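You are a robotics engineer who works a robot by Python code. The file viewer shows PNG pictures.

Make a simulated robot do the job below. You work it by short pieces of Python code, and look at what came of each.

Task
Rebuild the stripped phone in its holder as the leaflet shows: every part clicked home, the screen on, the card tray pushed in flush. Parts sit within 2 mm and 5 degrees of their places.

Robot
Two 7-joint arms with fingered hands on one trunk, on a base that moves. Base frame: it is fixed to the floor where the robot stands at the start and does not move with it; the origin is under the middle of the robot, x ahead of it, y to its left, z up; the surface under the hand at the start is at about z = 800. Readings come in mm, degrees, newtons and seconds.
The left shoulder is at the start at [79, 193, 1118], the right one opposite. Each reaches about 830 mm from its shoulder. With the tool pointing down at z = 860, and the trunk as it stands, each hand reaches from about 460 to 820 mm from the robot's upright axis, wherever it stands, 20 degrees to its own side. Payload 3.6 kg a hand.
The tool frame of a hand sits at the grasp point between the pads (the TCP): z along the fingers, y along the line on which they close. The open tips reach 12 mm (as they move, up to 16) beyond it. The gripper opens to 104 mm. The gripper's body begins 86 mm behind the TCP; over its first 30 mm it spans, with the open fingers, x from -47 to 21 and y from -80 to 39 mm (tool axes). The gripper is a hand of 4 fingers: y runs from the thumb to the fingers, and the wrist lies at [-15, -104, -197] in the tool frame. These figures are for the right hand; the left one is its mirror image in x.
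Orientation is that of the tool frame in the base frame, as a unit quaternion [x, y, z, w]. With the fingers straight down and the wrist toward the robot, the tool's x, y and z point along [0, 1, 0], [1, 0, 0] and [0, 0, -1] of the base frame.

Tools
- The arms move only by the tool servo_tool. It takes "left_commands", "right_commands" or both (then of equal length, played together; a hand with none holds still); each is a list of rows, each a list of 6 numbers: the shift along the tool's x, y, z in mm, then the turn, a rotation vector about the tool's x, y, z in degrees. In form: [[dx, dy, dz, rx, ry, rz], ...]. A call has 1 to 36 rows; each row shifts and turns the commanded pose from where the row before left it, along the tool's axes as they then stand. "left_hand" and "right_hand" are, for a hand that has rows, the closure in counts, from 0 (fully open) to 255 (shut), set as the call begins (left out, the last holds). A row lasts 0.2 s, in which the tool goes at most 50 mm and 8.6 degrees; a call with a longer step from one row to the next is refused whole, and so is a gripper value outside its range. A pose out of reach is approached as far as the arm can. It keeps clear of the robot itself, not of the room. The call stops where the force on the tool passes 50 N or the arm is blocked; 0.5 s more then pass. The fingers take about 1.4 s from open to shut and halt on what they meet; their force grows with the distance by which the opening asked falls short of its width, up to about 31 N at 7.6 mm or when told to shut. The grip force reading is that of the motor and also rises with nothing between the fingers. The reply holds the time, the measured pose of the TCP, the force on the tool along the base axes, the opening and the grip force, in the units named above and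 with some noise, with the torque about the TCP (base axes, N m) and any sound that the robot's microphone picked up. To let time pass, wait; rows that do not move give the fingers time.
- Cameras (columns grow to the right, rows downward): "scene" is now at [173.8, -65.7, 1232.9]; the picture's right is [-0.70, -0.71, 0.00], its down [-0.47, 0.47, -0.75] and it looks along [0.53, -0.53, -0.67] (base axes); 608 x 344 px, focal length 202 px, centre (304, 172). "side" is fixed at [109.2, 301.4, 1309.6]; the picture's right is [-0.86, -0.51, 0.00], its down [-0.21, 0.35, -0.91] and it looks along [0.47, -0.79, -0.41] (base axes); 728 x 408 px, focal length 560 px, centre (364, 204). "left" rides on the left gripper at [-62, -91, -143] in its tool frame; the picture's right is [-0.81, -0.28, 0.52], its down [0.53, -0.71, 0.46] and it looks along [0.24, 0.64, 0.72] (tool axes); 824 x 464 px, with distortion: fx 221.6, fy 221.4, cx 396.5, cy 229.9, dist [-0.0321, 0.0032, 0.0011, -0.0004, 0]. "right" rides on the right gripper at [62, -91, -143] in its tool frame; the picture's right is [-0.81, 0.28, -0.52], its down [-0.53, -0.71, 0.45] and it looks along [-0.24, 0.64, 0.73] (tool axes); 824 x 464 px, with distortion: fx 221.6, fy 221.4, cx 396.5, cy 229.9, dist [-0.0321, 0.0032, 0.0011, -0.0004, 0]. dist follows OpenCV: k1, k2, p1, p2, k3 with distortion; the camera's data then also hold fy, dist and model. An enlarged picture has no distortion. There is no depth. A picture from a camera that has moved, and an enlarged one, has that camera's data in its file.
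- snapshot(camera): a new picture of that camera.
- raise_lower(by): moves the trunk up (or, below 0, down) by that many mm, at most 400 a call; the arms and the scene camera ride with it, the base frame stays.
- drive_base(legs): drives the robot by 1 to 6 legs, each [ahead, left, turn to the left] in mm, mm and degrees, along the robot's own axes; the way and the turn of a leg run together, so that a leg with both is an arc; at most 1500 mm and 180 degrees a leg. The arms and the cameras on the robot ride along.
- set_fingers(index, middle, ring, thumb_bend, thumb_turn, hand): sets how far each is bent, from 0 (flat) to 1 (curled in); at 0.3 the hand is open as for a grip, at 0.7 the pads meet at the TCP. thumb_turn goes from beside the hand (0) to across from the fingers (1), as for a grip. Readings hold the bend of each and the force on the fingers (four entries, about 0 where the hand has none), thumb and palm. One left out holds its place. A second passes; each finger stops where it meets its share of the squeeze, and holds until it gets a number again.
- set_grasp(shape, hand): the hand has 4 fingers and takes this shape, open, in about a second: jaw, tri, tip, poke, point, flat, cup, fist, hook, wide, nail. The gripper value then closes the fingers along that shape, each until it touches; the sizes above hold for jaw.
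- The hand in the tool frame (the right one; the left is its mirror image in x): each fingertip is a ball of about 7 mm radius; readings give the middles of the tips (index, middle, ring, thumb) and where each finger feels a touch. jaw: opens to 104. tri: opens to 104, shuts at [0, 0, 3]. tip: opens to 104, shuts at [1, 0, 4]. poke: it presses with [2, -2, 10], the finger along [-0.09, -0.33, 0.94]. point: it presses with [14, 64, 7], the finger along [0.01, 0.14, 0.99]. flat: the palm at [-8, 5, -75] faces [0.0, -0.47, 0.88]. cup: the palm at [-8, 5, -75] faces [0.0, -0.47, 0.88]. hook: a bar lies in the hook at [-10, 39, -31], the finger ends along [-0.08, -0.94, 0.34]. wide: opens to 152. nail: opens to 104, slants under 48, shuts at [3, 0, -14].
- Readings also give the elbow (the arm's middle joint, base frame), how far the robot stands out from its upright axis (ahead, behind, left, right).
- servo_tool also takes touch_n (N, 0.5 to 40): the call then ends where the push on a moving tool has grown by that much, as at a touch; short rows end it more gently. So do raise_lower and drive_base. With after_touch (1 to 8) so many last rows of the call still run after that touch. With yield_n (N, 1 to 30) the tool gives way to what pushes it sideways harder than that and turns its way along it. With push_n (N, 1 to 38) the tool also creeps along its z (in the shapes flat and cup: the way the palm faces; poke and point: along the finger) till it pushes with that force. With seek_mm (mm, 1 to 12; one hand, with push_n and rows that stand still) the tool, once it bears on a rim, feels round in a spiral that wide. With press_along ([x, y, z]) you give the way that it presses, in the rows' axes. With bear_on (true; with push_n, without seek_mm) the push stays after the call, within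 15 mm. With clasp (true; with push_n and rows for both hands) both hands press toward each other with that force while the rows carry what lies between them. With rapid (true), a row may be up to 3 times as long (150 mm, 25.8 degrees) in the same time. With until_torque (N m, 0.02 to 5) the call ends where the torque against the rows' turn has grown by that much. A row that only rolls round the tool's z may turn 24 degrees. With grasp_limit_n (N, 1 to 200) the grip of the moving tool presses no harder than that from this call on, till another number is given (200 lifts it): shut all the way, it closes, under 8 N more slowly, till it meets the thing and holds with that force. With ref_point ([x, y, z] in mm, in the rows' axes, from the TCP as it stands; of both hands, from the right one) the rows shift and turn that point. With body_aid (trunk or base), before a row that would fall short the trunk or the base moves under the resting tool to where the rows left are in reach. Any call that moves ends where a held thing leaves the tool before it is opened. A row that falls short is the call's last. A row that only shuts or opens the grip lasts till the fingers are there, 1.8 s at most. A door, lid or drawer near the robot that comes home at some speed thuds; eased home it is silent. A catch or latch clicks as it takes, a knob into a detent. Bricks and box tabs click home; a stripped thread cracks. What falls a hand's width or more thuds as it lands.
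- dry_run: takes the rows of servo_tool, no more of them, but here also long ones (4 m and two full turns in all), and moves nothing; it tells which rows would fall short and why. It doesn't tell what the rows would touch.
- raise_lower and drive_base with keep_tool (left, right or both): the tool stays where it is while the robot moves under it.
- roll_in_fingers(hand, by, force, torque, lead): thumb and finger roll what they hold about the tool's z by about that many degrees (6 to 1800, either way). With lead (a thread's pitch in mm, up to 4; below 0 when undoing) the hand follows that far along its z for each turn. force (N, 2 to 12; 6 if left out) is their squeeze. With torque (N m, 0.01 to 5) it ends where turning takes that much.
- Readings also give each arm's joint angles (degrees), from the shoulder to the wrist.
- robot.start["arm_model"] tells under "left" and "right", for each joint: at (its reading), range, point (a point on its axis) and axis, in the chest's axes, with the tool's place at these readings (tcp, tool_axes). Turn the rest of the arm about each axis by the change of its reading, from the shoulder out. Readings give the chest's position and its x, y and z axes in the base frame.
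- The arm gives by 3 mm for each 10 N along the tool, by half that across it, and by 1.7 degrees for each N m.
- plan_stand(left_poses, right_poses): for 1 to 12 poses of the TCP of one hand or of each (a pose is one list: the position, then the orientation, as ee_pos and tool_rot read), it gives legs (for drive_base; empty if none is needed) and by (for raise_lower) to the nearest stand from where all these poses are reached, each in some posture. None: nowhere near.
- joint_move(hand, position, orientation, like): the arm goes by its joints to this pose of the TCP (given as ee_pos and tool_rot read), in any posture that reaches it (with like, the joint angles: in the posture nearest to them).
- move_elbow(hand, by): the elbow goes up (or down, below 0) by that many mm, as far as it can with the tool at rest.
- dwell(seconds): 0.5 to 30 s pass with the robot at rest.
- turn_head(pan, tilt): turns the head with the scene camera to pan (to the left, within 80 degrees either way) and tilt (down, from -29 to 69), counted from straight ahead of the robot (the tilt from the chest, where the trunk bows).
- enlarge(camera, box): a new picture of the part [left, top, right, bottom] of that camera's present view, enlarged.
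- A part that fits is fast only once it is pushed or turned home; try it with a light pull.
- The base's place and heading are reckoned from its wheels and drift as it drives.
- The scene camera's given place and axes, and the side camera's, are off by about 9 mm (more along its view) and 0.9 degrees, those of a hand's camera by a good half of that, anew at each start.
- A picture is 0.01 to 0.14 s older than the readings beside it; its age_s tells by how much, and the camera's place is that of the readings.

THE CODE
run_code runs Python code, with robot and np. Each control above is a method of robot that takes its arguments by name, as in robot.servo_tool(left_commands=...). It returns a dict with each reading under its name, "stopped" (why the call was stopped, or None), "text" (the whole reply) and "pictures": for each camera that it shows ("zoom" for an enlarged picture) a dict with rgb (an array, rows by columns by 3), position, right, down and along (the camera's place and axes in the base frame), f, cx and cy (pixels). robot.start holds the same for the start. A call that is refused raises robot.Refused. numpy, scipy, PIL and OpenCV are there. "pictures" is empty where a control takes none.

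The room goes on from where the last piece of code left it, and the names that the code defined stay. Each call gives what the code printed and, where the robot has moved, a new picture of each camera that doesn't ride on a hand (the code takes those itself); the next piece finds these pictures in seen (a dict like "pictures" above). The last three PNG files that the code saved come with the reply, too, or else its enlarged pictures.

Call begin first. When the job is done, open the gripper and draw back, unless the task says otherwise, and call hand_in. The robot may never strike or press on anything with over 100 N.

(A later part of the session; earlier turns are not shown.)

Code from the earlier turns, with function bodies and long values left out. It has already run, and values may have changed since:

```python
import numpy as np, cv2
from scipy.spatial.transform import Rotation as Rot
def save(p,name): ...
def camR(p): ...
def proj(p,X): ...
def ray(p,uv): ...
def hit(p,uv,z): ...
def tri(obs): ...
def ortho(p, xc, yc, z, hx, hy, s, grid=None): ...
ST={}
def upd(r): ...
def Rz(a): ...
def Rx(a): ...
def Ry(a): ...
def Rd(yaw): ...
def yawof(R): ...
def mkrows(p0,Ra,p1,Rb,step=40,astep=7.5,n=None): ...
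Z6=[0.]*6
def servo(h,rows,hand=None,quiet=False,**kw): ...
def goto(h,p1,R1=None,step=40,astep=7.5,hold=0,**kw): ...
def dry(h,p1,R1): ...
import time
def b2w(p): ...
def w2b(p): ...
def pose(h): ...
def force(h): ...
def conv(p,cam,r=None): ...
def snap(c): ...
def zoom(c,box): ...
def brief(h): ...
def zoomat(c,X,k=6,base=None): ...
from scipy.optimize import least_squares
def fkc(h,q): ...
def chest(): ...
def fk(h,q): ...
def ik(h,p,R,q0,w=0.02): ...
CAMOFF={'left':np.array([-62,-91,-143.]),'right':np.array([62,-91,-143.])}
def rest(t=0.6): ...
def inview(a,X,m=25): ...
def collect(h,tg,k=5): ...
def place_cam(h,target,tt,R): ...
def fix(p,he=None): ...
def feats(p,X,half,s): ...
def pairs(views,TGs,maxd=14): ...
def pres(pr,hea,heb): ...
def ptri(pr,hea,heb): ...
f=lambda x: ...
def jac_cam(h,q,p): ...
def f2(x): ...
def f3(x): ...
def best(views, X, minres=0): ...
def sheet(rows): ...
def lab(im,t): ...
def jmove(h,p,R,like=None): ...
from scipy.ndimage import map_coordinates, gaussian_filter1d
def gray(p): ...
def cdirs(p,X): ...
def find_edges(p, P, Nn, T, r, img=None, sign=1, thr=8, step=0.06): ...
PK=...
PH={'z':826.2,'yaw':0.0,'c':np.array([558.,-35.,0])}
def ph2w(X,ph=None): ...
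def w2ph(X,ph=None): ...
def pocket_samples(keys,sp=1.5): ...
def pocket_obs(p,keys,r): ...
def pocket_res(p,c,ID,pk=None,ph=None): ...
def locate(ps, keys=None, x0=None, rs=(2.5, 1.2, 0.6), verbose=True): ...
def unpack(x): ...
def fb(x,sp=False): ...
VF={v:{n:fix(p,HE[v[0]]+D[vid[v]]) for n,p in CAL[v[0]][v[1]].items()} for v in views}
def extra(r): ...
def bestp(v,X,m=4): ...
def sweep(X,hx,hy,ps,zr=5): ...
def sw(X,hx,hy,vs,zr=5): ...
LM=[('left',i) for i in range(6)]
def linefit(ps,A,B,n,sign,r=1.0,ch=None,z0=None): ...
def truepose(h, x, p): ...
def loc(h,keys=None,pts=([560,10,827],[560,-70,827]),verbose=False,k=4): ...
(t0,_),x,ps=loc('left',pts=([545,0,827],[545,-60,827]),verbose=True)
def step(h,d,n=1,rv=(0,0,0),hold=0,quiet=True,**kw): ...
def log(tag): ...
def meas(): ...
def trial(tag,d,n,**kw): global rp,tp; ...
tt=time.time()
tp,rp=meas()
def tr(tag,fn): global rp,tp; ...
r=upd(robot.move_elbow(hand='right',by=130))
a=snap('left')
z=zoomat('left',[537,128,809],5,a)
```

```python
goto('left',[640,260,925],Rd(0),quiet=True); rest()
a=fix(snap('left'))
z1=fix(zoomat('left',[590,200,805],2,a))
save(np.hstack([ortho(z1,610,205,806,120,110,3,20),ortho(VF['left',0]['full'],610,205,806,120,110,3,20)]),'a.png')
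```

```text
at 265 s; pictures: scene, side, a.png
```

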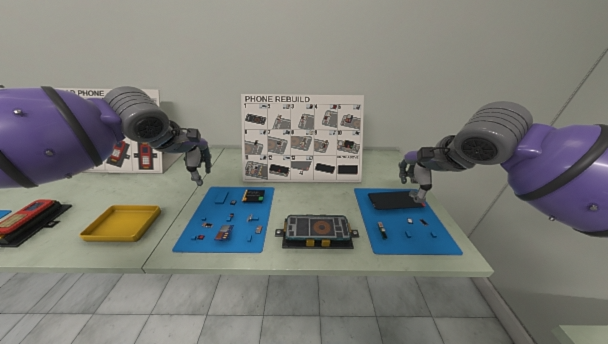

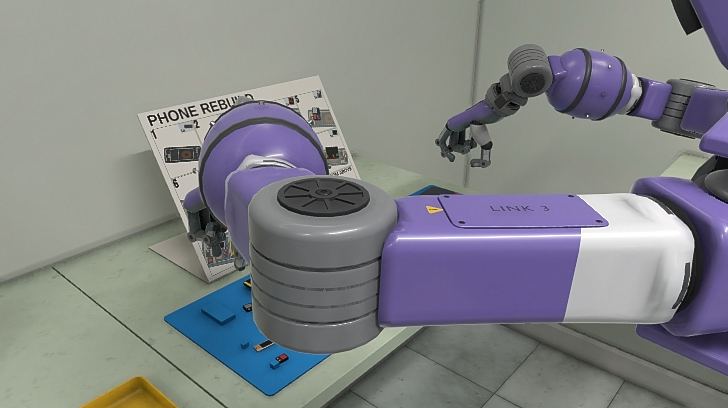

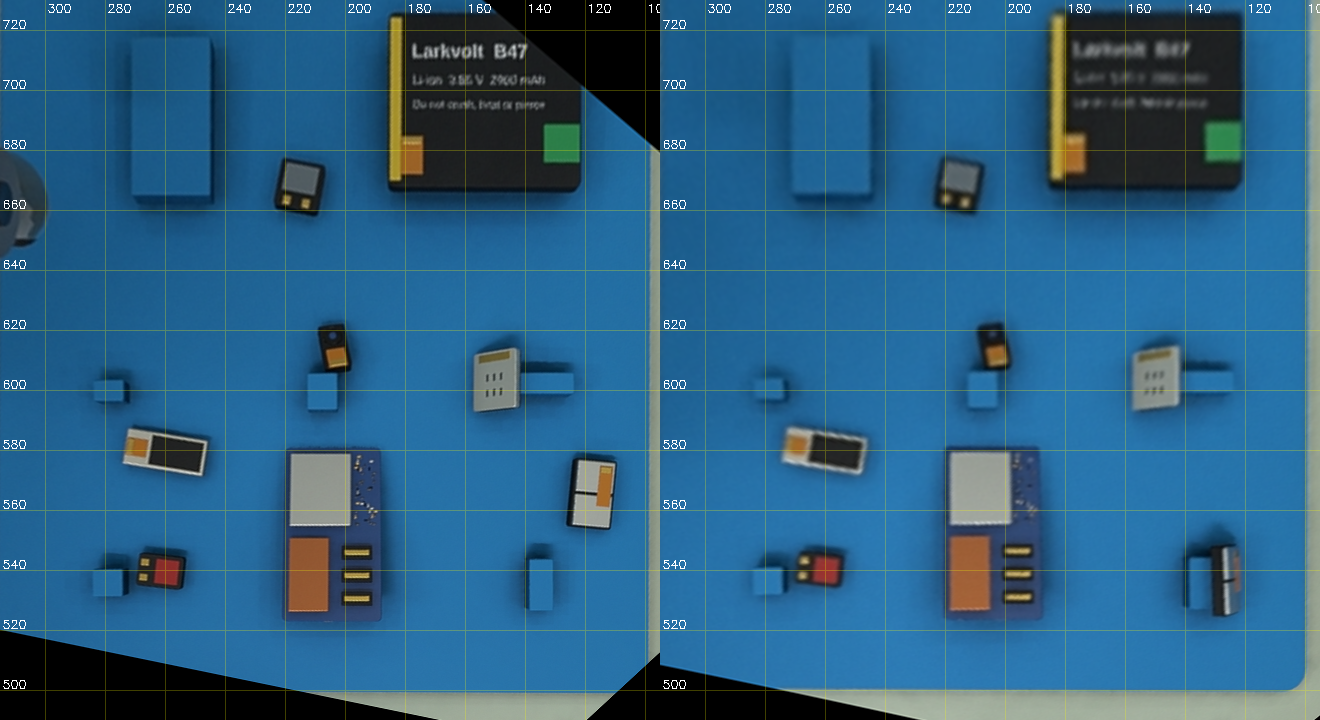

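```python
def nadir(h,X,yaw=0,dz=55,k=6,off=(0,0)):
    R=Rd(yaw); c=CAMOFF[h]; p=np.array([X[0]+off[0],X[1]+off[1],X[2]+dz])-R@np.array([c[0],c[1],0])
    goto(h,p,R,quiet=True); rest(); return fix(zoomat(h,X,k))
NV={}
NV[2]=nadir('left',[566,117,807.5])
NV[4]=nadir('left',[540,262,807.3])
NV[6]=nadir('left',[580,260,806.9])
save(sheet([[ortho(NV[2],566,117,807.5,15,15,15,2),ortho(NV[4],540,261,807.3,15,15,15,2),ortho(NV[6],580,260,806.9,15,15,15,2)]]),'a.png')
print(NV[2]['position'],NV[2]['f'])
```

```text
[ 571.111  117.922 1004.842] 1192.8
at 270 s; pictures: scene, side, a.png
```

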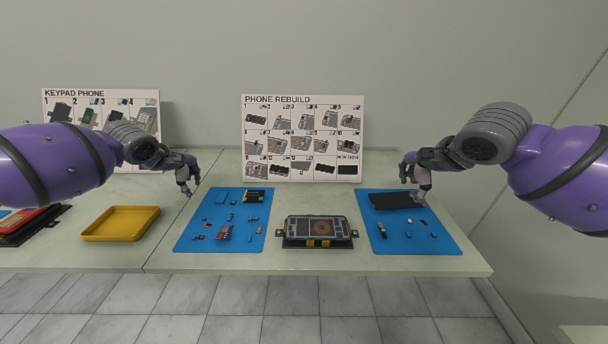

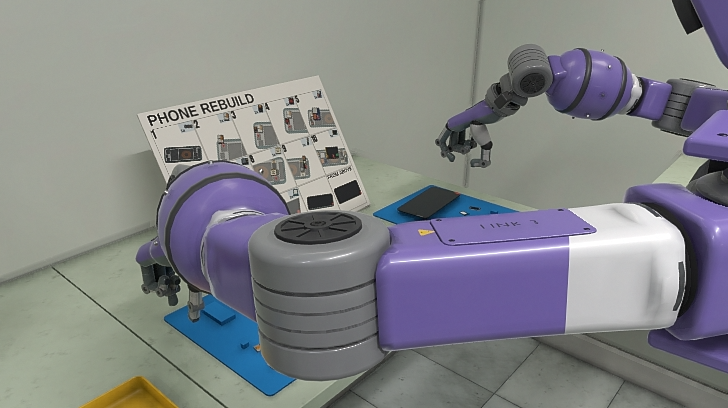

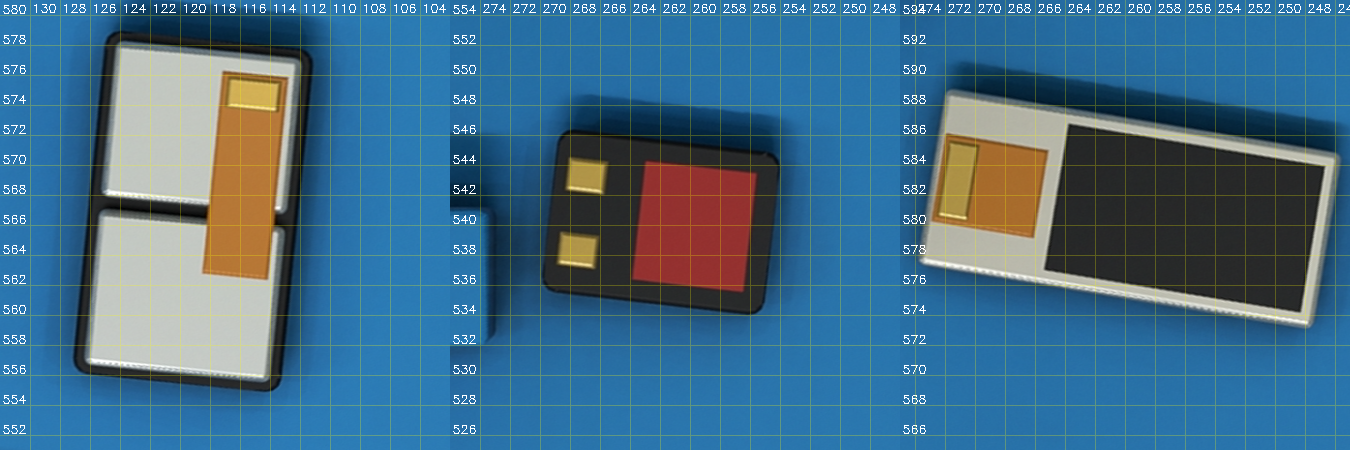

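```python
lib7=r'''
MD={}
def chimg(p,ch):
    key='_c'+str(ch)
    if key not in p: 
        c=np.array(ch,np.float32); p[key]=p['rgb'].astype(np.float32)@(c/np.linalg.norm(c))
    return p[key]
def rect_samples(rc,sp=0.8,m=0.7):
    x0,x1,y0,y1=rc['r']; z=rc.get('z',0); P=[];Nn=[];T=[];E=[]
    for e in rc.get('e',(0,1,2,3)):
        a,b=(y0,y1) if e<2 else (x0,x1); mm=min(rc.get('m',m),(b-a)/3)
        for t in np.linspace(a+mm,b-mm,int(np.clip((b-a)/sp,2,20))):
            P.append([rc['r'][e],t,z] if e<2 else [t,rc['r'][e],z]); Nn.append([[-1,0,0],[1,0,0],[0,-1,0],[0,1,0]][e]); T.append([0,1,0] if e<2 else [1,0,0]); E.append(e)
    return np.array(P,float),np.array(Nn,float),np.array(T,float),np.array(E)
def rect_obs(p,rc,c,R,r):
    P,Nn,T,E=rect_samples(rc)
    off,ok,b=find_edges(p,c+P@R.T,Nn@R.T,T@R.T,r,img=chimg(p,rc['ch']),sign=-1,thr=rc.get('thr',8))
    X=c+(P+Nn*off[:,None])@R.T; d=X-p['position']
    return d[ok]/np.linalg.norm(d[ok],axis=1)[:,None],P[ok],Nn[ok],E[ok]
def rect_res(p,o,c,R):
    d,P,Nn,E=o; o0=R.T@(p['position']-c); d=d@R
    X=o0+d*((P[:,2]-o0[2])/d[:,2])[:,None]
    return ((X-P)*Nn).sum(1)
def fit_part(rects,c,R,ps,pri=(.02,.02,.02,.02,.02,.005),rs=(1.8,1.0,0.5,0.4),verbose=True,tag=''):
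    c0=np.array(c,float); x=np.zeros(6); pri=np.array(pri,float)
    po=lambda x:(c0+x[:3],Rot.from_rotvec(np.radians(x[3:])).as_matrix()@R)
    for r in rs:
        O=[(p,rect_obs(p,rc,*po(x),r)) for p in ps for rc in rects]
        O=[o for o in O if len(o[1][0])]
        f=lambda x:np.concatenate([rect_res(p,o,*po(x)) for p,o in O]+[x*pri])
        s=least_squares(f,x,loss='cauchy',f_scale=max(0.08,r/4)); x=s.x
    e=s.fun[:-6]; c,R=po(x)
    ns=[sum(len(o[0]) for q,o in O if q is p) for p in ps]
    if verbose: print(tag,'fit c',np.round(c,2),'ypr',np.round(ypr(R),2),'n',ns,'inl',int((np.abs(e)<0.12).sum()),'med %.3f'%(np.median(np.abs(e)) if len(e) else 9))
    return c,R,int((np.abs(e)<0.12).sum())
def ypr(R): return Rot.from_matrix(R).as_euler('ZYX',degrees=True)
FLAT=(.01,.01,100,100,100,.005)
def refine_rect(rc,c,R,ps,rs=(0.9,0.4)):
    rc=dict(rc); rc['r']=list(rc['r'])
    for r in rs:
        res=[];E=[]
        for p in ps:
            o=rect_obs(p,rc,c,R,r); res.append(rect_res(p,o,c,R)); E.append(o[3])
        res=np.concatenate(res);E=np.concatenate(E)
        for e in range(4):
            if (E==e).sum()>1: rc['r'][e]=round(float(rc['r'][e]+np.median(res[E==e])*(-1 if e%2==0 else 1)),2)
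    return rc
def outline(L,W,z=0,ch=(1,0,-1)): return {'r':[-L/2,L/2,-W/2,W/2],'z':z,'ch':ch,'m':1.5,'thr':4}
def draw(p,k,c,R,s=14,half=None,zc=None,col=(0,255,0),pocket=None,body=True):
    m=MD[k]; half=half or max(m['L'],m['W'])/2+6; zc=c[2] if zc is None else zc
    im=ortho(p,c[0],c[1],zc,half,half,s)
    def px(X):
        d=X-p['position']; Y=p['position']+d*((zc-p['position'][2])/d[:,2])[:,None]
        return np.round(np.stack([(c[1]+half-Y[:,1])*s-.5,(c[0]+half-Y[:,0])*s-.5],1)*16).astype(np.int32)
    def corners(r,z): return np.array([[r[0],r[2],z],[r[1],r[2],z],[r[1],r[3],z],[r[0],r[3],z]],float)
    for rc in m['rects']: cv2.polylines(im,[px(c+corners(rc['r'],rc.get('z',0))@R.T)],True,col,1,cv2.LINE_AA,4)
    if body: cv2.polylines(im,[px(c+corners(outline(m['L'],m['W'])['r'],-m['H'])@R.T)],True,(255,0,255),1,cv2.LINE_AA,4)
    if pocket: cv2.polylines(im,[px(ph2w(corners(PK[pocket],PH['z'])))],True,(255,255,0),1,cv2.LINE_AA,4)
    return im
def pcenter(k):
    a=PK[k]; return ph2w([(a[0]+a[1])/2,(a[2]+a[3])/2,PH['z']])
ORANGE=(1,0,-1); RED=(1,-.5,-.5); DARK=(-1,-1,-1); BRIGHT=(1,1,1)
'''
open('lib7.py','w').write(lib7); exec(lib7)
PP={}
def mkmodel(k,L,W,H,c,yaw,rects,p,zo=-0.5):
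    c,R,_=fit_part([outline(L,W,zo)],c,Rz(yaw),[p],pri=FLAT,rs=(1.2,0.6,0.4),tag=f'outline{k}')
    o=refine_rect(outline(L,W,zo),c,R,[p]); print('  outline',o['r'])
    rs=[refine_rect(rc,c,R,[p]) for rc in rects]; print('  ',[r['r'] for r in rs])
    MD[k]={'L':L,'W':W,'H':H,'rects':rs}; PP[k]=(c,R)
mkmodel(2,22.8,13.8,4.6,[567,119.1,807.5],-5.3,[{'r':[-4.0,9.5,-5.1,-0.8],'ch':ORANGE}],NV[2],-1.2)
mkmodel(4,14.8,10.8,4.2,[540.3,261,807.3],83.5,[{'r':[-6,1.5,-4,4],'ch':RED},{'r':[4,6.5,1.3,3.6],'ch':ORANGE},{'r':[4,6.5,-3.6,-1.3],'ch':ORANGE}],NV[4])
mkmodel(6,26.7,11.8,3.8,[581.2,260.3,806.9],80.5,[{'r':[-12.5,4.8,-4.9,4.9],'ch':DARK},{'r':[6.2,13,-2.9,2.9],'ch':ORANGE,'e':(0,2,3)}],NV[6])
save(np.hstack([draw(NV[k],k,*PP[k],half=16) for k in(2,4,6)]),'a.png')
```

```text
outline2 fit c [566.76 119.19 807.5 ] ypr [-5.77  0.    0.  ] n [74] inl 37 med 0.111
  outline [-11.44, 11.69, -7.06, 6.96]
   [[-3.9, 9.66, -5.45, -1.08]]
outline4 fit c [540.18 261.93 807.3 ] ypr [83.37 -0.    0.  ] n [62] inl 62 med 0.084
  outline [-7.48, 7.48, -5.49, 5.49]
   [[-5.99, 1.5, -3.99, 4.0], [4.04, 6.55, 1.45, 3.6], [4.04, 6.55, -3.54, -1.39]]
outline6 fit c [581.   259.67 806.9 ] ypr [80.95  0.   -0.  ] n [68] inl 57 med 0.054
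  outline [-13.35, 13.03, -5.83, 5.88]
   [[-12.35, 4.99, -4.99, 4.91], [6.03, 13, -3.05, 2.86]]
at 270 s; pictures: a.png
```

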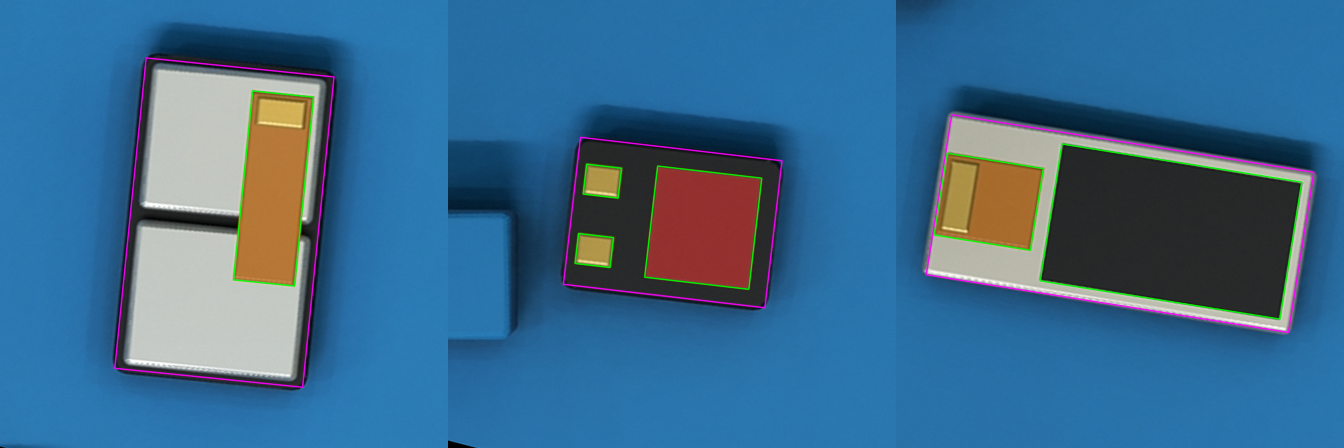

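```python
CMD={}
def counts(w): return int(round(np.interp(w,[0,4.9,17.2,28.9,37.1,104],[255,245,215,186,165,0])))
def seepart(h,k,pri=FLAT,kz=6,show=None,rs=(2.5,1.2,0.6,0.4)):
    rest(0.5); c,R=PP[k]; p=fix(zoomat(h,c,kz))
    c2,R2,n=fit_part(MD[k]['rects'],c,R,[p],pri=pri,rs=rs,tag=f'part{k}')
    tp,tR=pose(h); print('   in tool',np.round(tR.T@(c2-tp),2),'dyaw %.2f'%(ypr(R2)[0]-yawof(tR)))
    return c2,R2,p
c,R=PP[2]; yaw=ypr(R)[0]
goto('left',[c[0],c[1],860],Rd(yaw),quiet=True,hand=counts(33))
goto('left',[c[0],c[1],826],Rd(yaw))
c2,R2,p=seepart('left',2); print(ST['left_fingertips'])
save(np.hstack([p['rgb'],cv2.resize(draw(p,2,c2,R2),(460,460))]),'a.png')
```

```text
left t=272.3 p=[566.4 118.7 827.1] yaw=-6.0 z=[ 0.001  0.001 -1.   ] F=[ 0.2 -0.1 -0.4] w=32.6 g=0.0 ff=[0.0, 0.0, 0.0, 0.1, 0.0, 0.0] stop=None 
part2 fit c [566.05 118.7  807.5 ] ypr [-5.58  0.    0.  ] n [42] inl 42 med 0.014
   in tool [ 0.02  0.04 19.7 ] dyaw 0.43
[[0.0, 22.7, 3.8], [9.1, -4.5, -46.9], [24.5, -7.3, -54.9], [-0.1, -23.7, 3.9]]
at 273 s; pictures: scene, side, a.png
```

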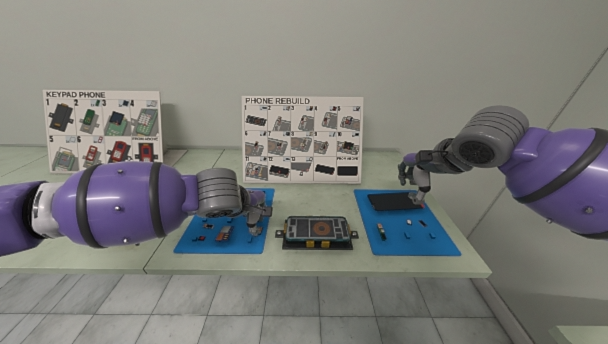

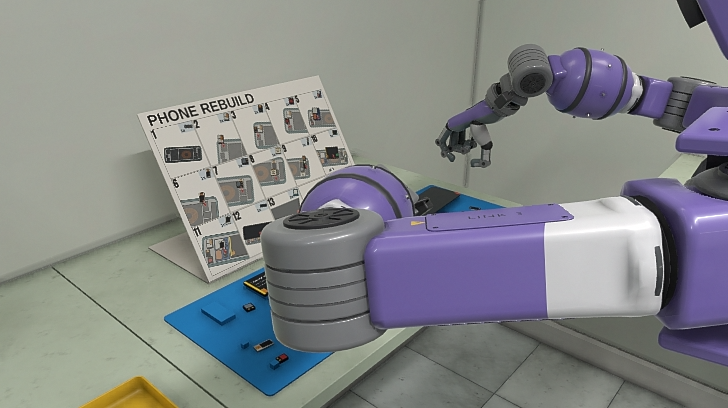

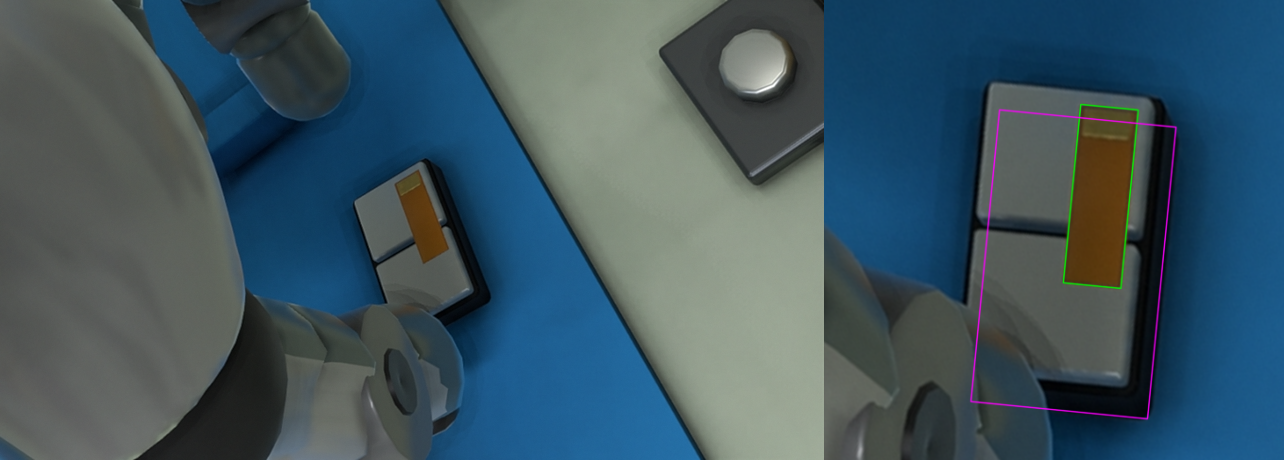

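```python
step('left',[0,0,-8],2,quiet=False)
step('left',[0,0,-9],9,touch_n=2,quiet=False)
rest(); print(brief('left'))
c2,R2,p=seepart('left',2); print(ST['left_fingertips'])
sc=fix(zoomat('scene',c2,6))
save(np.hstack([p['rgb'],cv2.resize(sc['rgb'][72:272,204:404],(460,460))]),'a.png')
```

```text
left t=273.6 p=[567.7 118.7 817.6] yaw=-6.0 z=[ 0.001  0.001 -1.   ] F=[-0.6  0.1  0.9] w=32.6 g=0.0 ff=[0.0, 0.1, 0.0, 0.0, 0.0, 0.0] stop=None 
left t=275.3 p=[568.2 120.1 815.3] yaw=-6.0 z=[ 0.003  0.003 -1.   ] F=[-0.1  0.3  0.4] w=33.3 g=0.1 ff=[0.4, 0.1, 0.0, 0.1, 0.0, 0.0] stop=stopped in row 6 (left hand): the force on the tool changed by as much as was asked; the commanded pose now lies on the row's line, as far along as the tool got stopped in row 6 (left hand): the force on the tool changed by as much as was asked; the commanded pose now lies on the row's line, as far along as the tool got
left t=275.9 p=[567.9 121.  814.6] yaw=-6.0 z=[ 0.003  0.003 -1.   ] F=[0.2 0.5 0. ] w=34.4 g=0.1 ff=[0.1, 0.1, 0.0, 0.0, 0.0, 0.0] stop=None
part2 fit c [566.32 118.04 807.5 ] ypr [-5.7 -0.   0. ] n [42] inl 42 med 0.022
   in tool [-3.24 -1.2   7.09] dyaw 0.32
[[0.0, 22.7, 3.8], [9.1, -4.5, -46.9], [24.5, -7.3, -54.9], [-0.1, -23.7, 3.9]]
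at 276 s; pictures: scene, side, a.png
```

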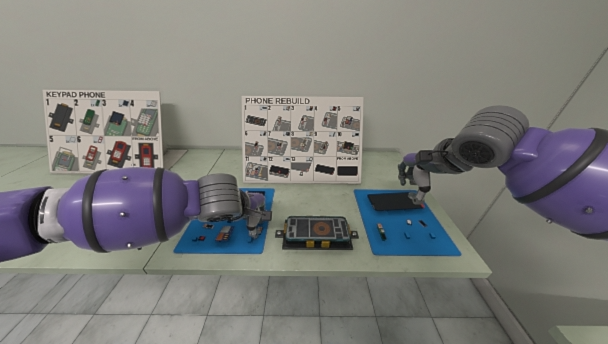

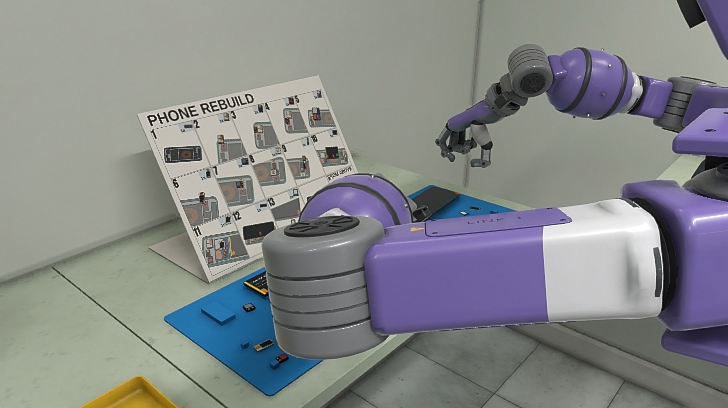

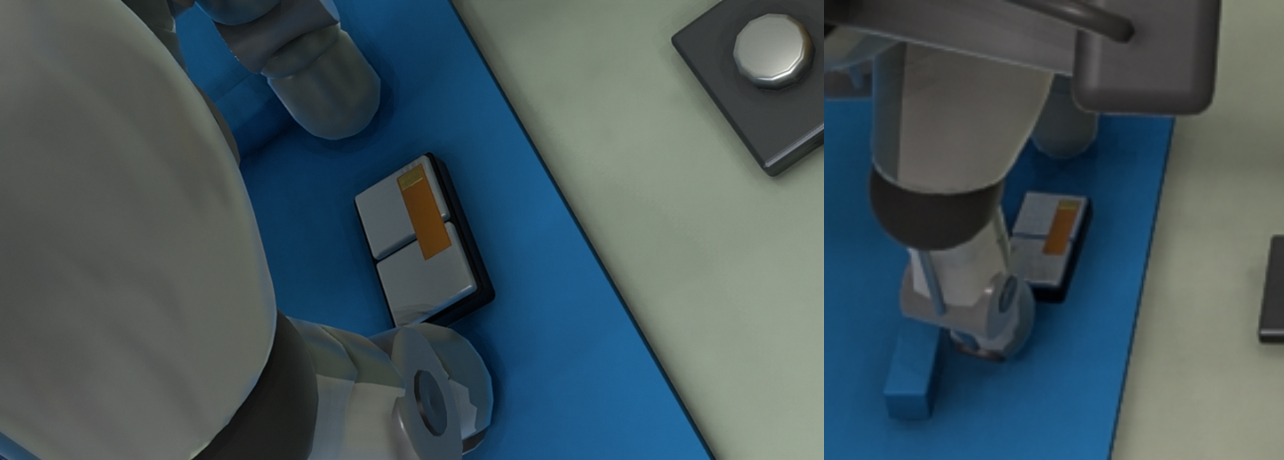

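```python
def hop(h,d,up=2.5):
    R=pose(h)[1]; d=np.array(d,float); u=np.array([0,0,up])
    rows=[list(map(float,R.T@(u+d)))+[0,0,0],list(map(float,R.T@(-u)))+[0,0,0]]
    return servo(h,rows,quiet=True)
def center(h,k,zt,off=(0,0),tol=(0.9,1.8,0.6),maxit=25,g0=0.6,pri=FLAT,R_=None):
    # bring the TCP over part k (plus off, tool axes), at height zt
    for it in range(maxit):
        rest(0.5); c,R=PP[k]; p=fix(zoomat(h,c,6))
        c2,R2,n=fit_part(MD[k]['rects'],c,R,[p],pri=pri,rs=(2.5,1.2,0.6,0.4),verbose=False)
        tp,tR=pose(h); e=c2-tp+tR[:,:2]@np.array(off,float); e[2]=zt-tp[2]
        et=np.array([tR[:,0]@e,tR[:,1]@e,e[2]]); ff=ST[h+'_finger forces']
        print(f'  {it}: n{n} err {np.round(et,1)} ff {ff[0]},{ff[4]}',end=';')
        if n<8: print('LOST'); return None
        if (np.abs(et)<tol).all(): print(' ok'); return c2,R2,p
        hop(h,e*max(g0/(1+it*0.6),0.2))
    print('not centred'); return None
res=center('left',2,814.9)
if res:
    c2,R2,p=res
    servo('left',[Z6]*6,hand=255,grasp_limit_n=4); rest(); print(brief('left'),ST['left_fingertips'])
    c3,R3,p=seepart('left',2)
    sc=fix(zoomat('scene',c2,6))
    save(np.hstack([p['rgb'],cv2.resize(sc['rgb'][72:272,204:404],(460,460))]),'a.png')
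```

```text
0: n42 err [-3.2 -1.2  0.3] ff 0.1,0.1;  1: n42 err [-0.5 -0.9  0. ] ff 1.5,0.1; ok
left t=280.2 p=[567.1 118.2 816.4] yaw=-6.0 z=[ 0.004  0.002 -1.   ] F=[0.1 0.1 5. ] w=14.2 g=3.8 ff=[3.9, 0.0, 0.1, 0.0, 2.8, 0.0] stop=None 
left t=280.8 p=[567.1 118.2 816.4] yaw=-6.0 z=[ 0.004  0.002 -1.   ] F=[-0.1  0.4  5.2] w=14.2 g=3.5 ff=[3.9, 0.0, 0.0, 0.0, 2.9, 0.0] stop=None [[-0.7, 10.9, 3.1], [8.6, -4.0, -54.9], [24.4, -6.2, -62.2], [-0.3, -13.3, 1.9]]
part2 fit c [567.4  117.91 807.5 ] ypr [-7.96  0.    0.  ] n [25] inl 25 med 0.010
   in tool [-0.29  0.34  8.9 ] dyaw -1.95
at 281 s; pictures: scene, side, a.png
```

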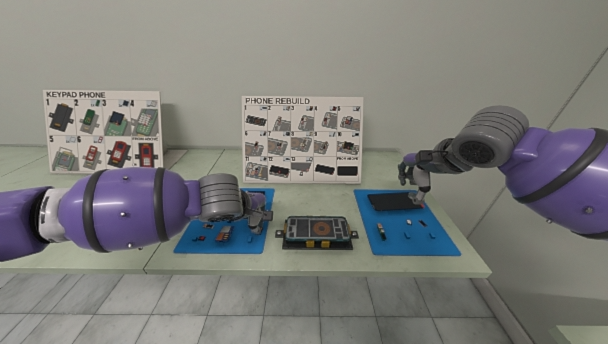

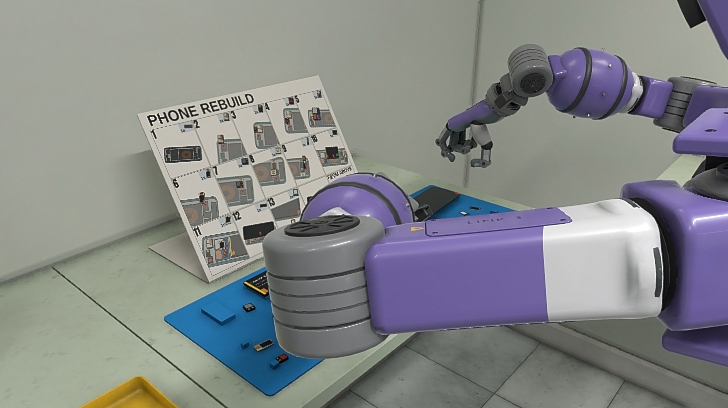

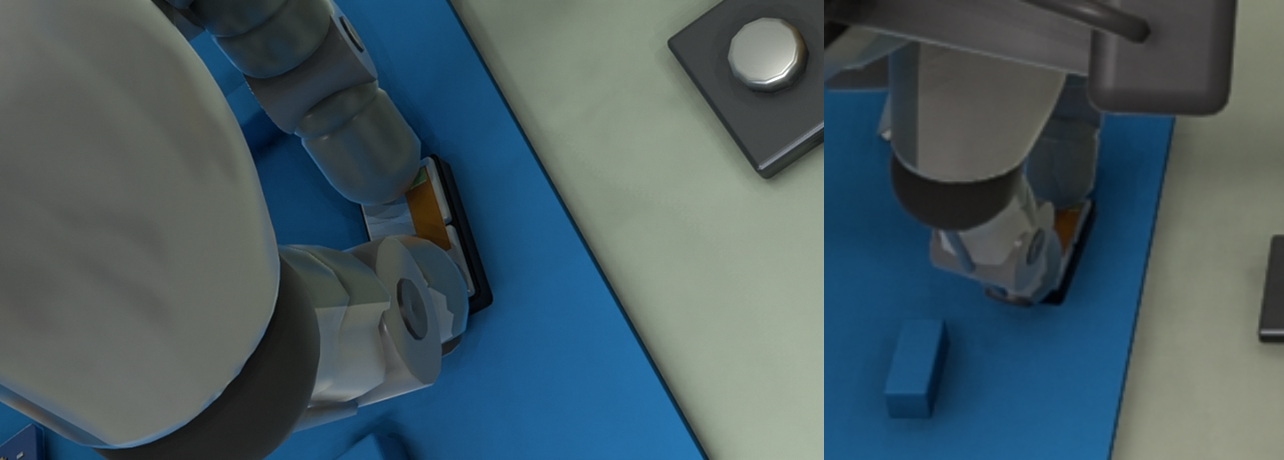

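```python
servo('left',[Z6]*3,hand=counts(34))
step('left',[0,0,25],2)
upd(robot.set_grasp(shape='nail',hand='left'))
servo('left',[Z6]*6,hand=174); rest(); print(ST['left_fingertips'],ST['left_width'])
c2,R2,p=seepart('left',2); PP[2]=(c2,R2)
c,R=PP[2]; yaw=ypr(R)[0]
goto('left',[c[0],c[1],815],Rd(yaw))
c2,R2,p=seepart('left',2)
sc=fix(zoomat('scene',c2,6))
save(np.hstack([p['rgb'],cv2.resize(sc['rgb'][72:272,204:404],(460,460))]),'a.png')
```

```text
left t=283.1 p=[567.  118.2 816.4] yaw=-6.0 z=[ 0.001  0.001 -1.   ] F=[ 0.  -0.2 -1. ] w=34.1 g=0.2 ff=[0.0, 0.0, 0.0, 0.0, 0.1, 0.0] stop=None 
left t=287.5 p=[567.2 116.4 838.6] yaw=-5.9 z=[ 0.003  0.003 -1.   ] F=[ 0.1 -0.1  0. ] w=33.4 g=0.0 ff=[0.1, 0.0, 0.0, 0.0, 0.0, 0.0] stop=None 
[[-2.4, 24.4, -14.0], [9.1, -4.1, -47.3], [24.2, -6.9, -55.0], [-1.7, -24.3, -14.5]] 33.4
part2 fit c [566.55 119.25 807.5 ] ypr [-8.43  0.    0.  ] n [42] inl 42 med 0.009
   in tool [ 2.66 -0.99 31.11] dyaw -2.51
left t=289.2 p=[564.5 121.  816.1] yaw=-8.5 z=[ 0.    -0.006 -1.   ] F=[ 0.2  0.2 -0.3] w=33.4 g=0.1 ff=[0.0, 0.0, 0.0, 0.0, 0.1, 0.1] stop=None 
part2 fit c [565.47 117.48 807.5 ] ypr [-8.29 -0.    0.  ] n [42] inl 42 med 0.026
   in tool [-3.11  1.61  8.83] dyaw 0.17
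at 290 s; pictures: scene, side, a.png
```

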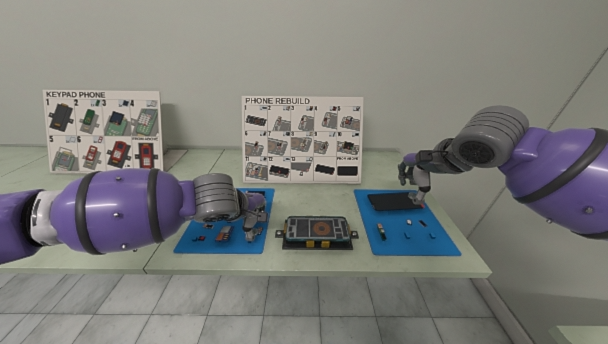

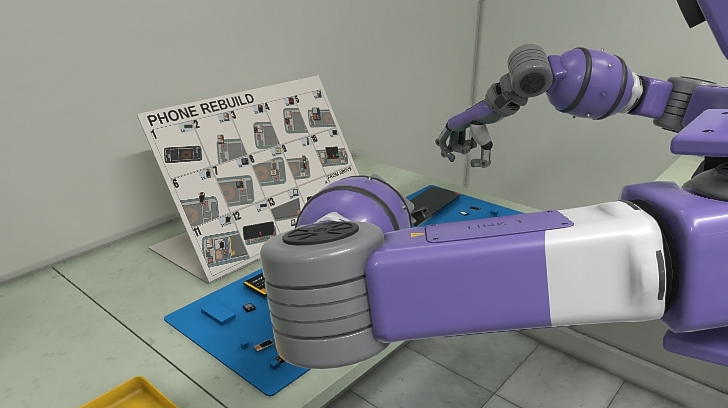

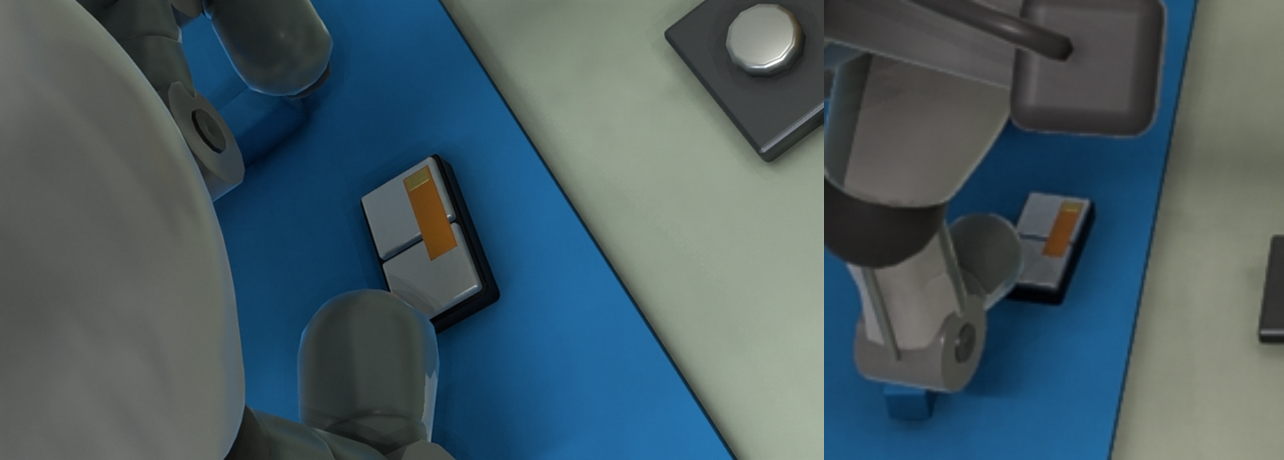

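```python
c,R=PP[2]; yaw=ypr(R)[0]-90
step('left',[0,0,25],2)
goto('left',[c[0],c[1],840],Rd(yaw),hand=192,quiet=True)
goto('left',[c[0]+2,c[1],810],Rd(yaw))
c2,R2,p=seepart('left',2); print(ST['left_fingertips'],ST['left_joint angles'])
sc=fix(zoomat('scene',c2,6))
save(np.hstack([p['rgb'],cv2.resize(sc['rgb'][72:272,204:404],(460,460))]),'a.png')
```

```text
left t=294.0 p=[568.8 121.8 808.3] yaw=-98.5 z=[-0.006  0.004 -1.   ] F=[ 0.5 -0.3 -0.5] w=26.8 g=0.0 ff=[0.0, 0.0, 0.1, 0.0, 0.0, 0.1] stop=None 
part2 fit c [567.61 123.55 807.5 ] ypr [-6.41  0.    0.  ] n [10] inl 10 med 0.034
   in tool [-1.65 -1.48  1.02] dyaw 92.09
[[-1.5, 20.3, -13.8], [9.1, -4.1, -47.3], [24.2, -6.9, -55.0], [-2.8, -21.4, -15.2]] [107.6, 35.1, -87.7, 66.8, 118.0, -68.5, -76.3]
at 294 s; pictures: scene, side, a.png
```

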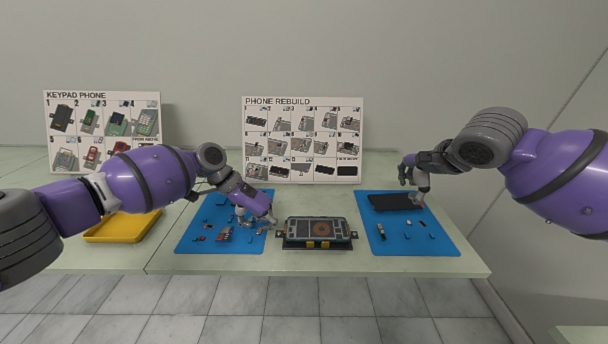

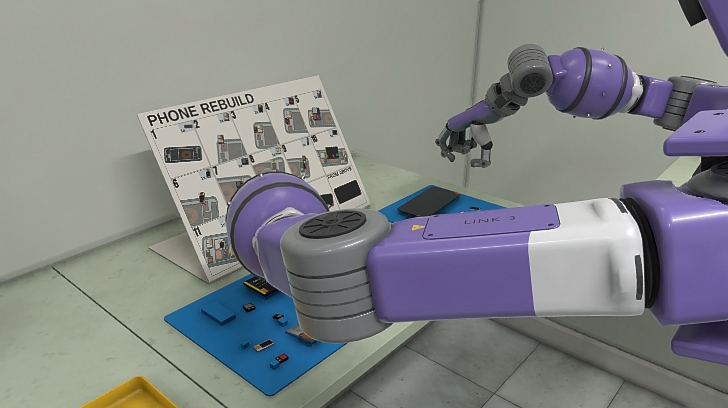

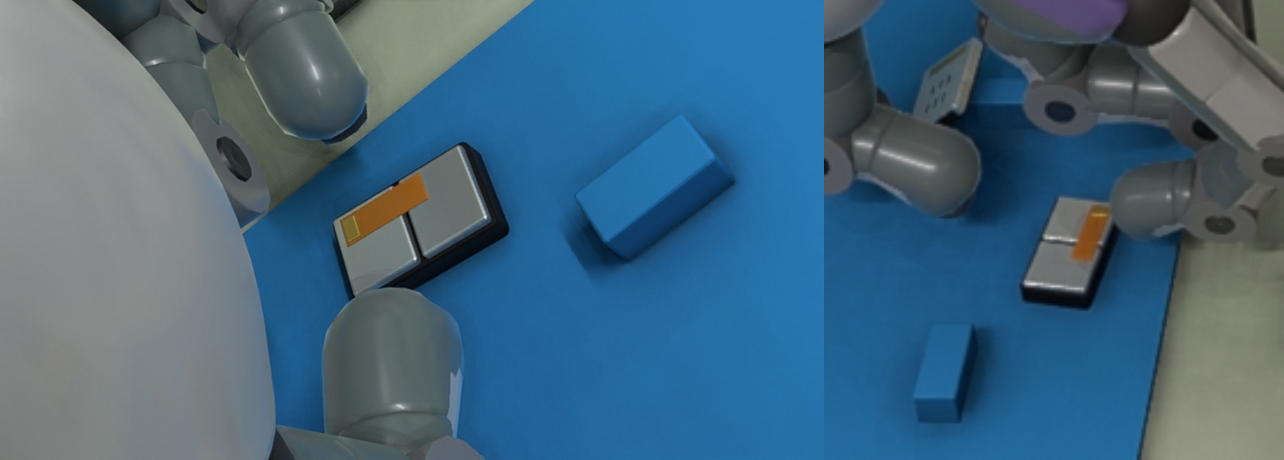

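```python
lib8=r'''
def coarse(rects,c,R,p,rg=6,yaws=(0,),st=0.3):
    g=np.arange(-rg,rg+1e-6,st); G=np.stack(np.meshgrid(g,g,indexing='ij'),-1).reshape(-1,2); G=np.c_[G,np.zeros(len(G))]
    bst=None
    for dy in yaws:
        R2=Rz(dy)@R; sc=np.zeros(len(G)); G2=G@R2.T
        for rc in rects:
            P,Nn,T,E=rect_samples(rc,1.2); img=chimg(p,rc['ch']); v=[]
            for s in(-.35,.35):
                uv=proj(p,c+G2[:,None]+((P+Nn*s)@R2.T)[None])-.5
                v.append(map_coordinates(img,[uv[...,1],uv[...,0]],order=1,mode='nearest'))
            sc+=np.clip(v[0]-v[1],-10,35).sum(1)
        i=sc.argmax()
        if bst is None or sc[i]>bst[0]: bst=(sc[i],c+G2[i],R2)
    return bst[1],bst[2]
def findpart(k,p,c=None,R=None,pri=FLAT,rg=6,yaws=(-4,0,4),verbose=False):
    if c is None: c,R=PP[k]
    c,R=coarse(MD[k]['rects'],c,R,p,rg,yaws)
    return fit_part(MD[k]['rects'],c,R,[p],pri=pri,rs=(0.9,0.5,0.4),verbose=verbose,tag=f'part{k}')
CM={}
def cmd(h):
    if h not in CM: CM[h]=[pose(h)[0],0.8]
    return CM[h][0].copy()
def servo(h,rows,hand=None,quiet=False,**kw):
    a={h+'_commands':[[float(x) for x in r] for r in rows]}
    if hand is not None: a[h+'_hand']=int(hand)
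    p0,R=pose(h); p=cmd(h); L=0
    for r in rows:
        p=p+R@np.array(r[:3],float); R=R@Rot.from_rotvec(np.radians(r[3:])).as_matrix(); L+=np.linalg.norm(r[:3])+np.linalg.norm(r[3:])*.5
    r=upd(robot.servo_tool(**a,**kw)); e=extra(r); p1,R1=pose(h)
    F=force(h); m=p1-(R1@(np.array([.15,.15,.3])*(R1.T@F)) if np.linalg.norm(F)>2 else 0)
    var=CM[h][1]+(0.005*L)**2+0.01
    if r['stopped'] or 'push_n' in kw or 'yield_n' in kw or 'ref_point' in kw:
        if 'ref_point' in kw or 'yield_n' in kw: p=m
        d=p-cmd(h); d=d/np.linalg.norm(d) if (r['stopped'] and np.linalg.norm(d)>0.1) else (R1@np.array(kw.get('press_along',[0,0,1.]),float))
        d=d/np.linalg.norm(d); p=p+d*((m-p)@d); var=max(var,0.3)
    if np.linalg.norm(m-p)>5: p=m; var=0.8
    elif np.linalg.norm(p1-p0)>0.35:
        K=var/(var+0.8); p=p+K*(m-p); var*=1-K
    CM[h]=[p,var]
    st=r['stopped']; 
    if st: e=e.replace(st,''); ST['stopped']=st[:75]
    if not quiet or st or e.strip(' |'): print(brief(h),e)
    return r
def goto(h,p1,R1=None,step=40,astep=7.5,hold=0,**kw):
    Ra=pose(h)[1]
    if R1 is None: R1=Ra
    rows=mkrows(cmd(h),Ra,p1,R1,step,astep)+[Z6]*hold
    while len(rows)>36:
        r=servo(h,rows[:30],**kw); rows=rows[30:]
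        if r['stopped']: return r
    return servo(h,rows,**kw)
def rest(t=0.6): return upd(robot.dwell(seconds=t))
def step(h,d,n=1,rv=(0,0,0),hold=0,quiet=True,**kw):
    R=pose(h)[1]; row=list(map(float,R.T@np.array(d,float)/n))+list(map(float,R.T@np.array(rv,float)/n))
    if np.any(rv): 
        return servo(h,mkrows([0,0,0],R,d,Rot.from_rotvec(np.radians(rv)).as_matrix()@R,n=n)+[Z6]*hold,quiet=quiet,**kw)
    return servo(h,[row]*n+[Z6]*hold,quiet=quiet,**kw)
def hop(h,d,up=2.5,**kw):
    R=pose(h)[1]; d=np.array(d,float); u=np.array([0,0,up])
    return servo(h,[list(R.T@(u+d))+[0,0,0],list(R.T@(-u))+[0,0,0]],quiet=True,**kw)
def seepart(h,k,pri=FLAT,kz=6,rg=6,yaws=(-4,0,4)):
    rest(0.5); c,R=PP[k]; p=fix(zoomat(h,c,kz))
    c2,R2,n=findpart(k,p,pri=pri,verbose=True,rg=rg,yaws=yaws)
    tp,tR=pose(h); print('   in tool',np.round(tR.T@(c2-tp),2),'dyaw %.2f'%(ypr(R2)[0]-yawof(tR)))
    return c2,R2,p
def center(h,k,zt,off=(0,0),tol=(0.9,1.8,0.6),maxit=25,pri=FLAT,up=2.5,nmin=8):
    # TCP = part centre + off (tool axes), at height zt
    cs=[]
    for it in range(maxit):
        rest(0.5); c,R=PP[k]; p=fix(zoomat(h,c,6))
        c2,R2,n=findpart(k,p,pri=pri,yaws=(0,))
        if n<nmin: print('LOST',n); return None
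        tp,tR=pose(h); e=c2-tp+tR[:,:2]@np.array(off,float); e[2]=zt-tp[2]; cs.append(tp+e)
        et=np.array([tR[:,0]@e,tR[:,1]@e,e[2]]); ff=ST[h+'_finger forces']
        print(f' {it}:n{n} {np.round(et,1)} ff{ff[0]},{ff[4]}',end=';')
        if (np.abs(et)<tol).all(): print(' ok'); return c2,R2,p
        hop(h,np.mean(cs,0)-cmd(h),up)
    print('not centred'); return None
def look2(p,X,name='a.png',w=100):
    sc=fix(zoomat('scene',X,6)); u,v=proj(sc,X).astype(int); u=int(np.clip(u,w,608-w)); v=int(np.clip(v,w,344-w))
    save(np.hstack([p['rgb'],cv2.resize(sc['rgb'][v-w:v+w,u-w:u+w],(p['rgb'].shape[0],)*2,interpolation=cv2.INTER_CUBIC)]),name)
'''
open('lib8.py','w').write(lib8); exec(lib8)
c2,R2,p=seepart('left',2); PP[2]=(c2,R2)
res=center('left',2,803,off=(2.2,0.3),tol=(1.5,1.5,2))
step('left',[0,0,-9],9,touch_n=2,quiet=False)
c2,R2,p=seepart('left',2); print(brief('left')); look2(p,c2)
```

```text
part2 fit c [564.64 116.74 807.5 ] ypr [-8.45  0.   -0.  ] n [42] inl 42 med 0.013
   in tool [-3.63  5.82  1.  ] dyaw 90.05
 0:n42 [-1.4  6.2 -5.5] ff0.1,0.0; 1:n42 [ 1.5 -2.8 -1.4] ff0.1,0.0; 2:n42 [ 0.4  0.1 -0.4] ff0.1,0.1; ok
left t=300.3 p=[566.  115.1 796.5] yaw=-98.5 z=[-0.006  0.004 -1.   ] F=[0.1 0.6 1.9] w=26.3 g=0.0 ff=[1.6, 0.0, 0.0, 0.0, 0.0, 0.1] stop=stopped in row 9 (left hand): the force on the tool changed by as much as w 
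part2 fit c [565.23 117.02 807.5 ] ypr [-8.32 -0.   -0.  ] n [42] inl 42 med 0.039
   in tool [ -1.29  -1.68 -10.69] dyaw 90.18
left t=300.8 p=[566.2 115.2 796.8] yaw=-98.5 z=[-0.006  0.004 -1.   ] F=[0.1 0.2 2.1] w=26.2 g=0.0 ff=[2.0, 0.0, 0.1, 0.1, 0.0, 0.1] stop=None
at 301 s; pictures: scene, side, a.png
```

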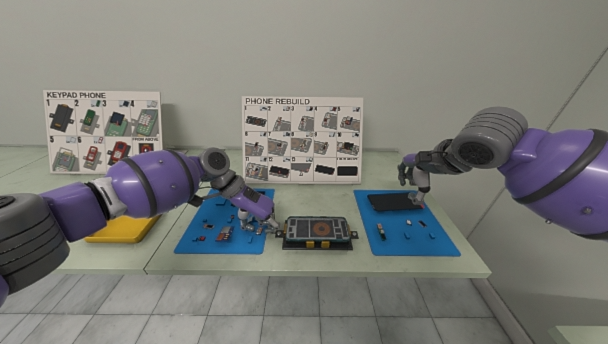

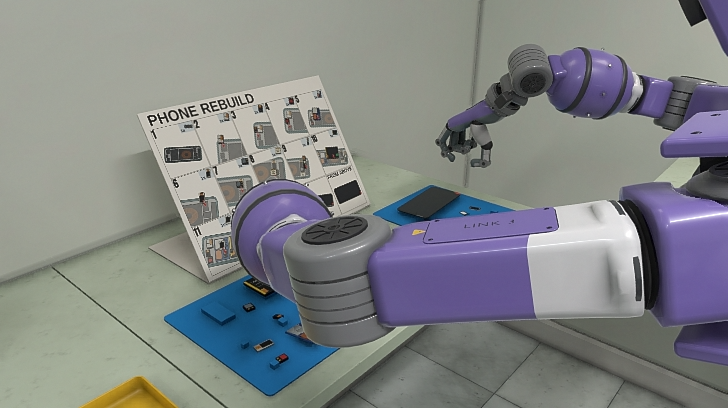

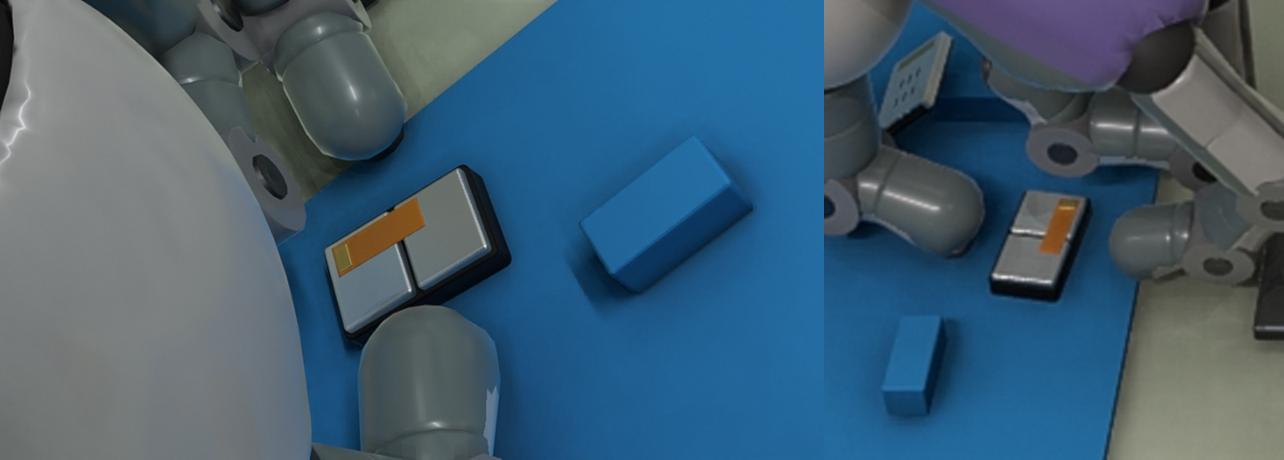

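```python
servo('left',[Z6]*6,hand=255,grasp_limit_n=5); rest(); print(brief('left'),ST['left_fingertips'])
c2,R2,p=seepart('left',2); look2(p,c2,'a.png')
if ST['left_width']>10:
    step('left',[0,0,6],3,quiet=False); rest(); print(brief('left'))
    p=fix(zoomat('left',c2+[0,0,6],6)); look2(p,c2+[0,0,6],'b.png')
```

```text
left t=302.7 p=[566.2 115.1 796.8] yaw=-98.5 z=[-0.006  0.006 -1.   ] F=[ 0.3 -0.4  1.4] w=8.7 g=4.9 ff=[5.7, 0.0, 0.0, 0.0, 5.1, 0.1] stop=None 
left t=303.3 p=[566.2 115.1 796.8] yaw=-98.5 z=[-0.006  0.006 -1.   ] F=[ 1.1 -0.5  2.9] w=8.7 g=4.6 ff=[5.7, 0.0, 0.0, 0.0, 5.0, 0.0] stop=None [[-3.9, 11.1, -12.9], [9.1, -2.2, -56.9], [25.2, -4.9, -65.0], [-3.0, -13.7, -15.0]]
part2 fit c [565.13 116.68 807.5 ] ypr [-8.04 -0.   -0.  ] n [42] inl 42 med 0.020
   in tool [ -1.37  -1.44 -10.68] dyaw 90.46
at 304 s; pictures: scene, side, a.png
```

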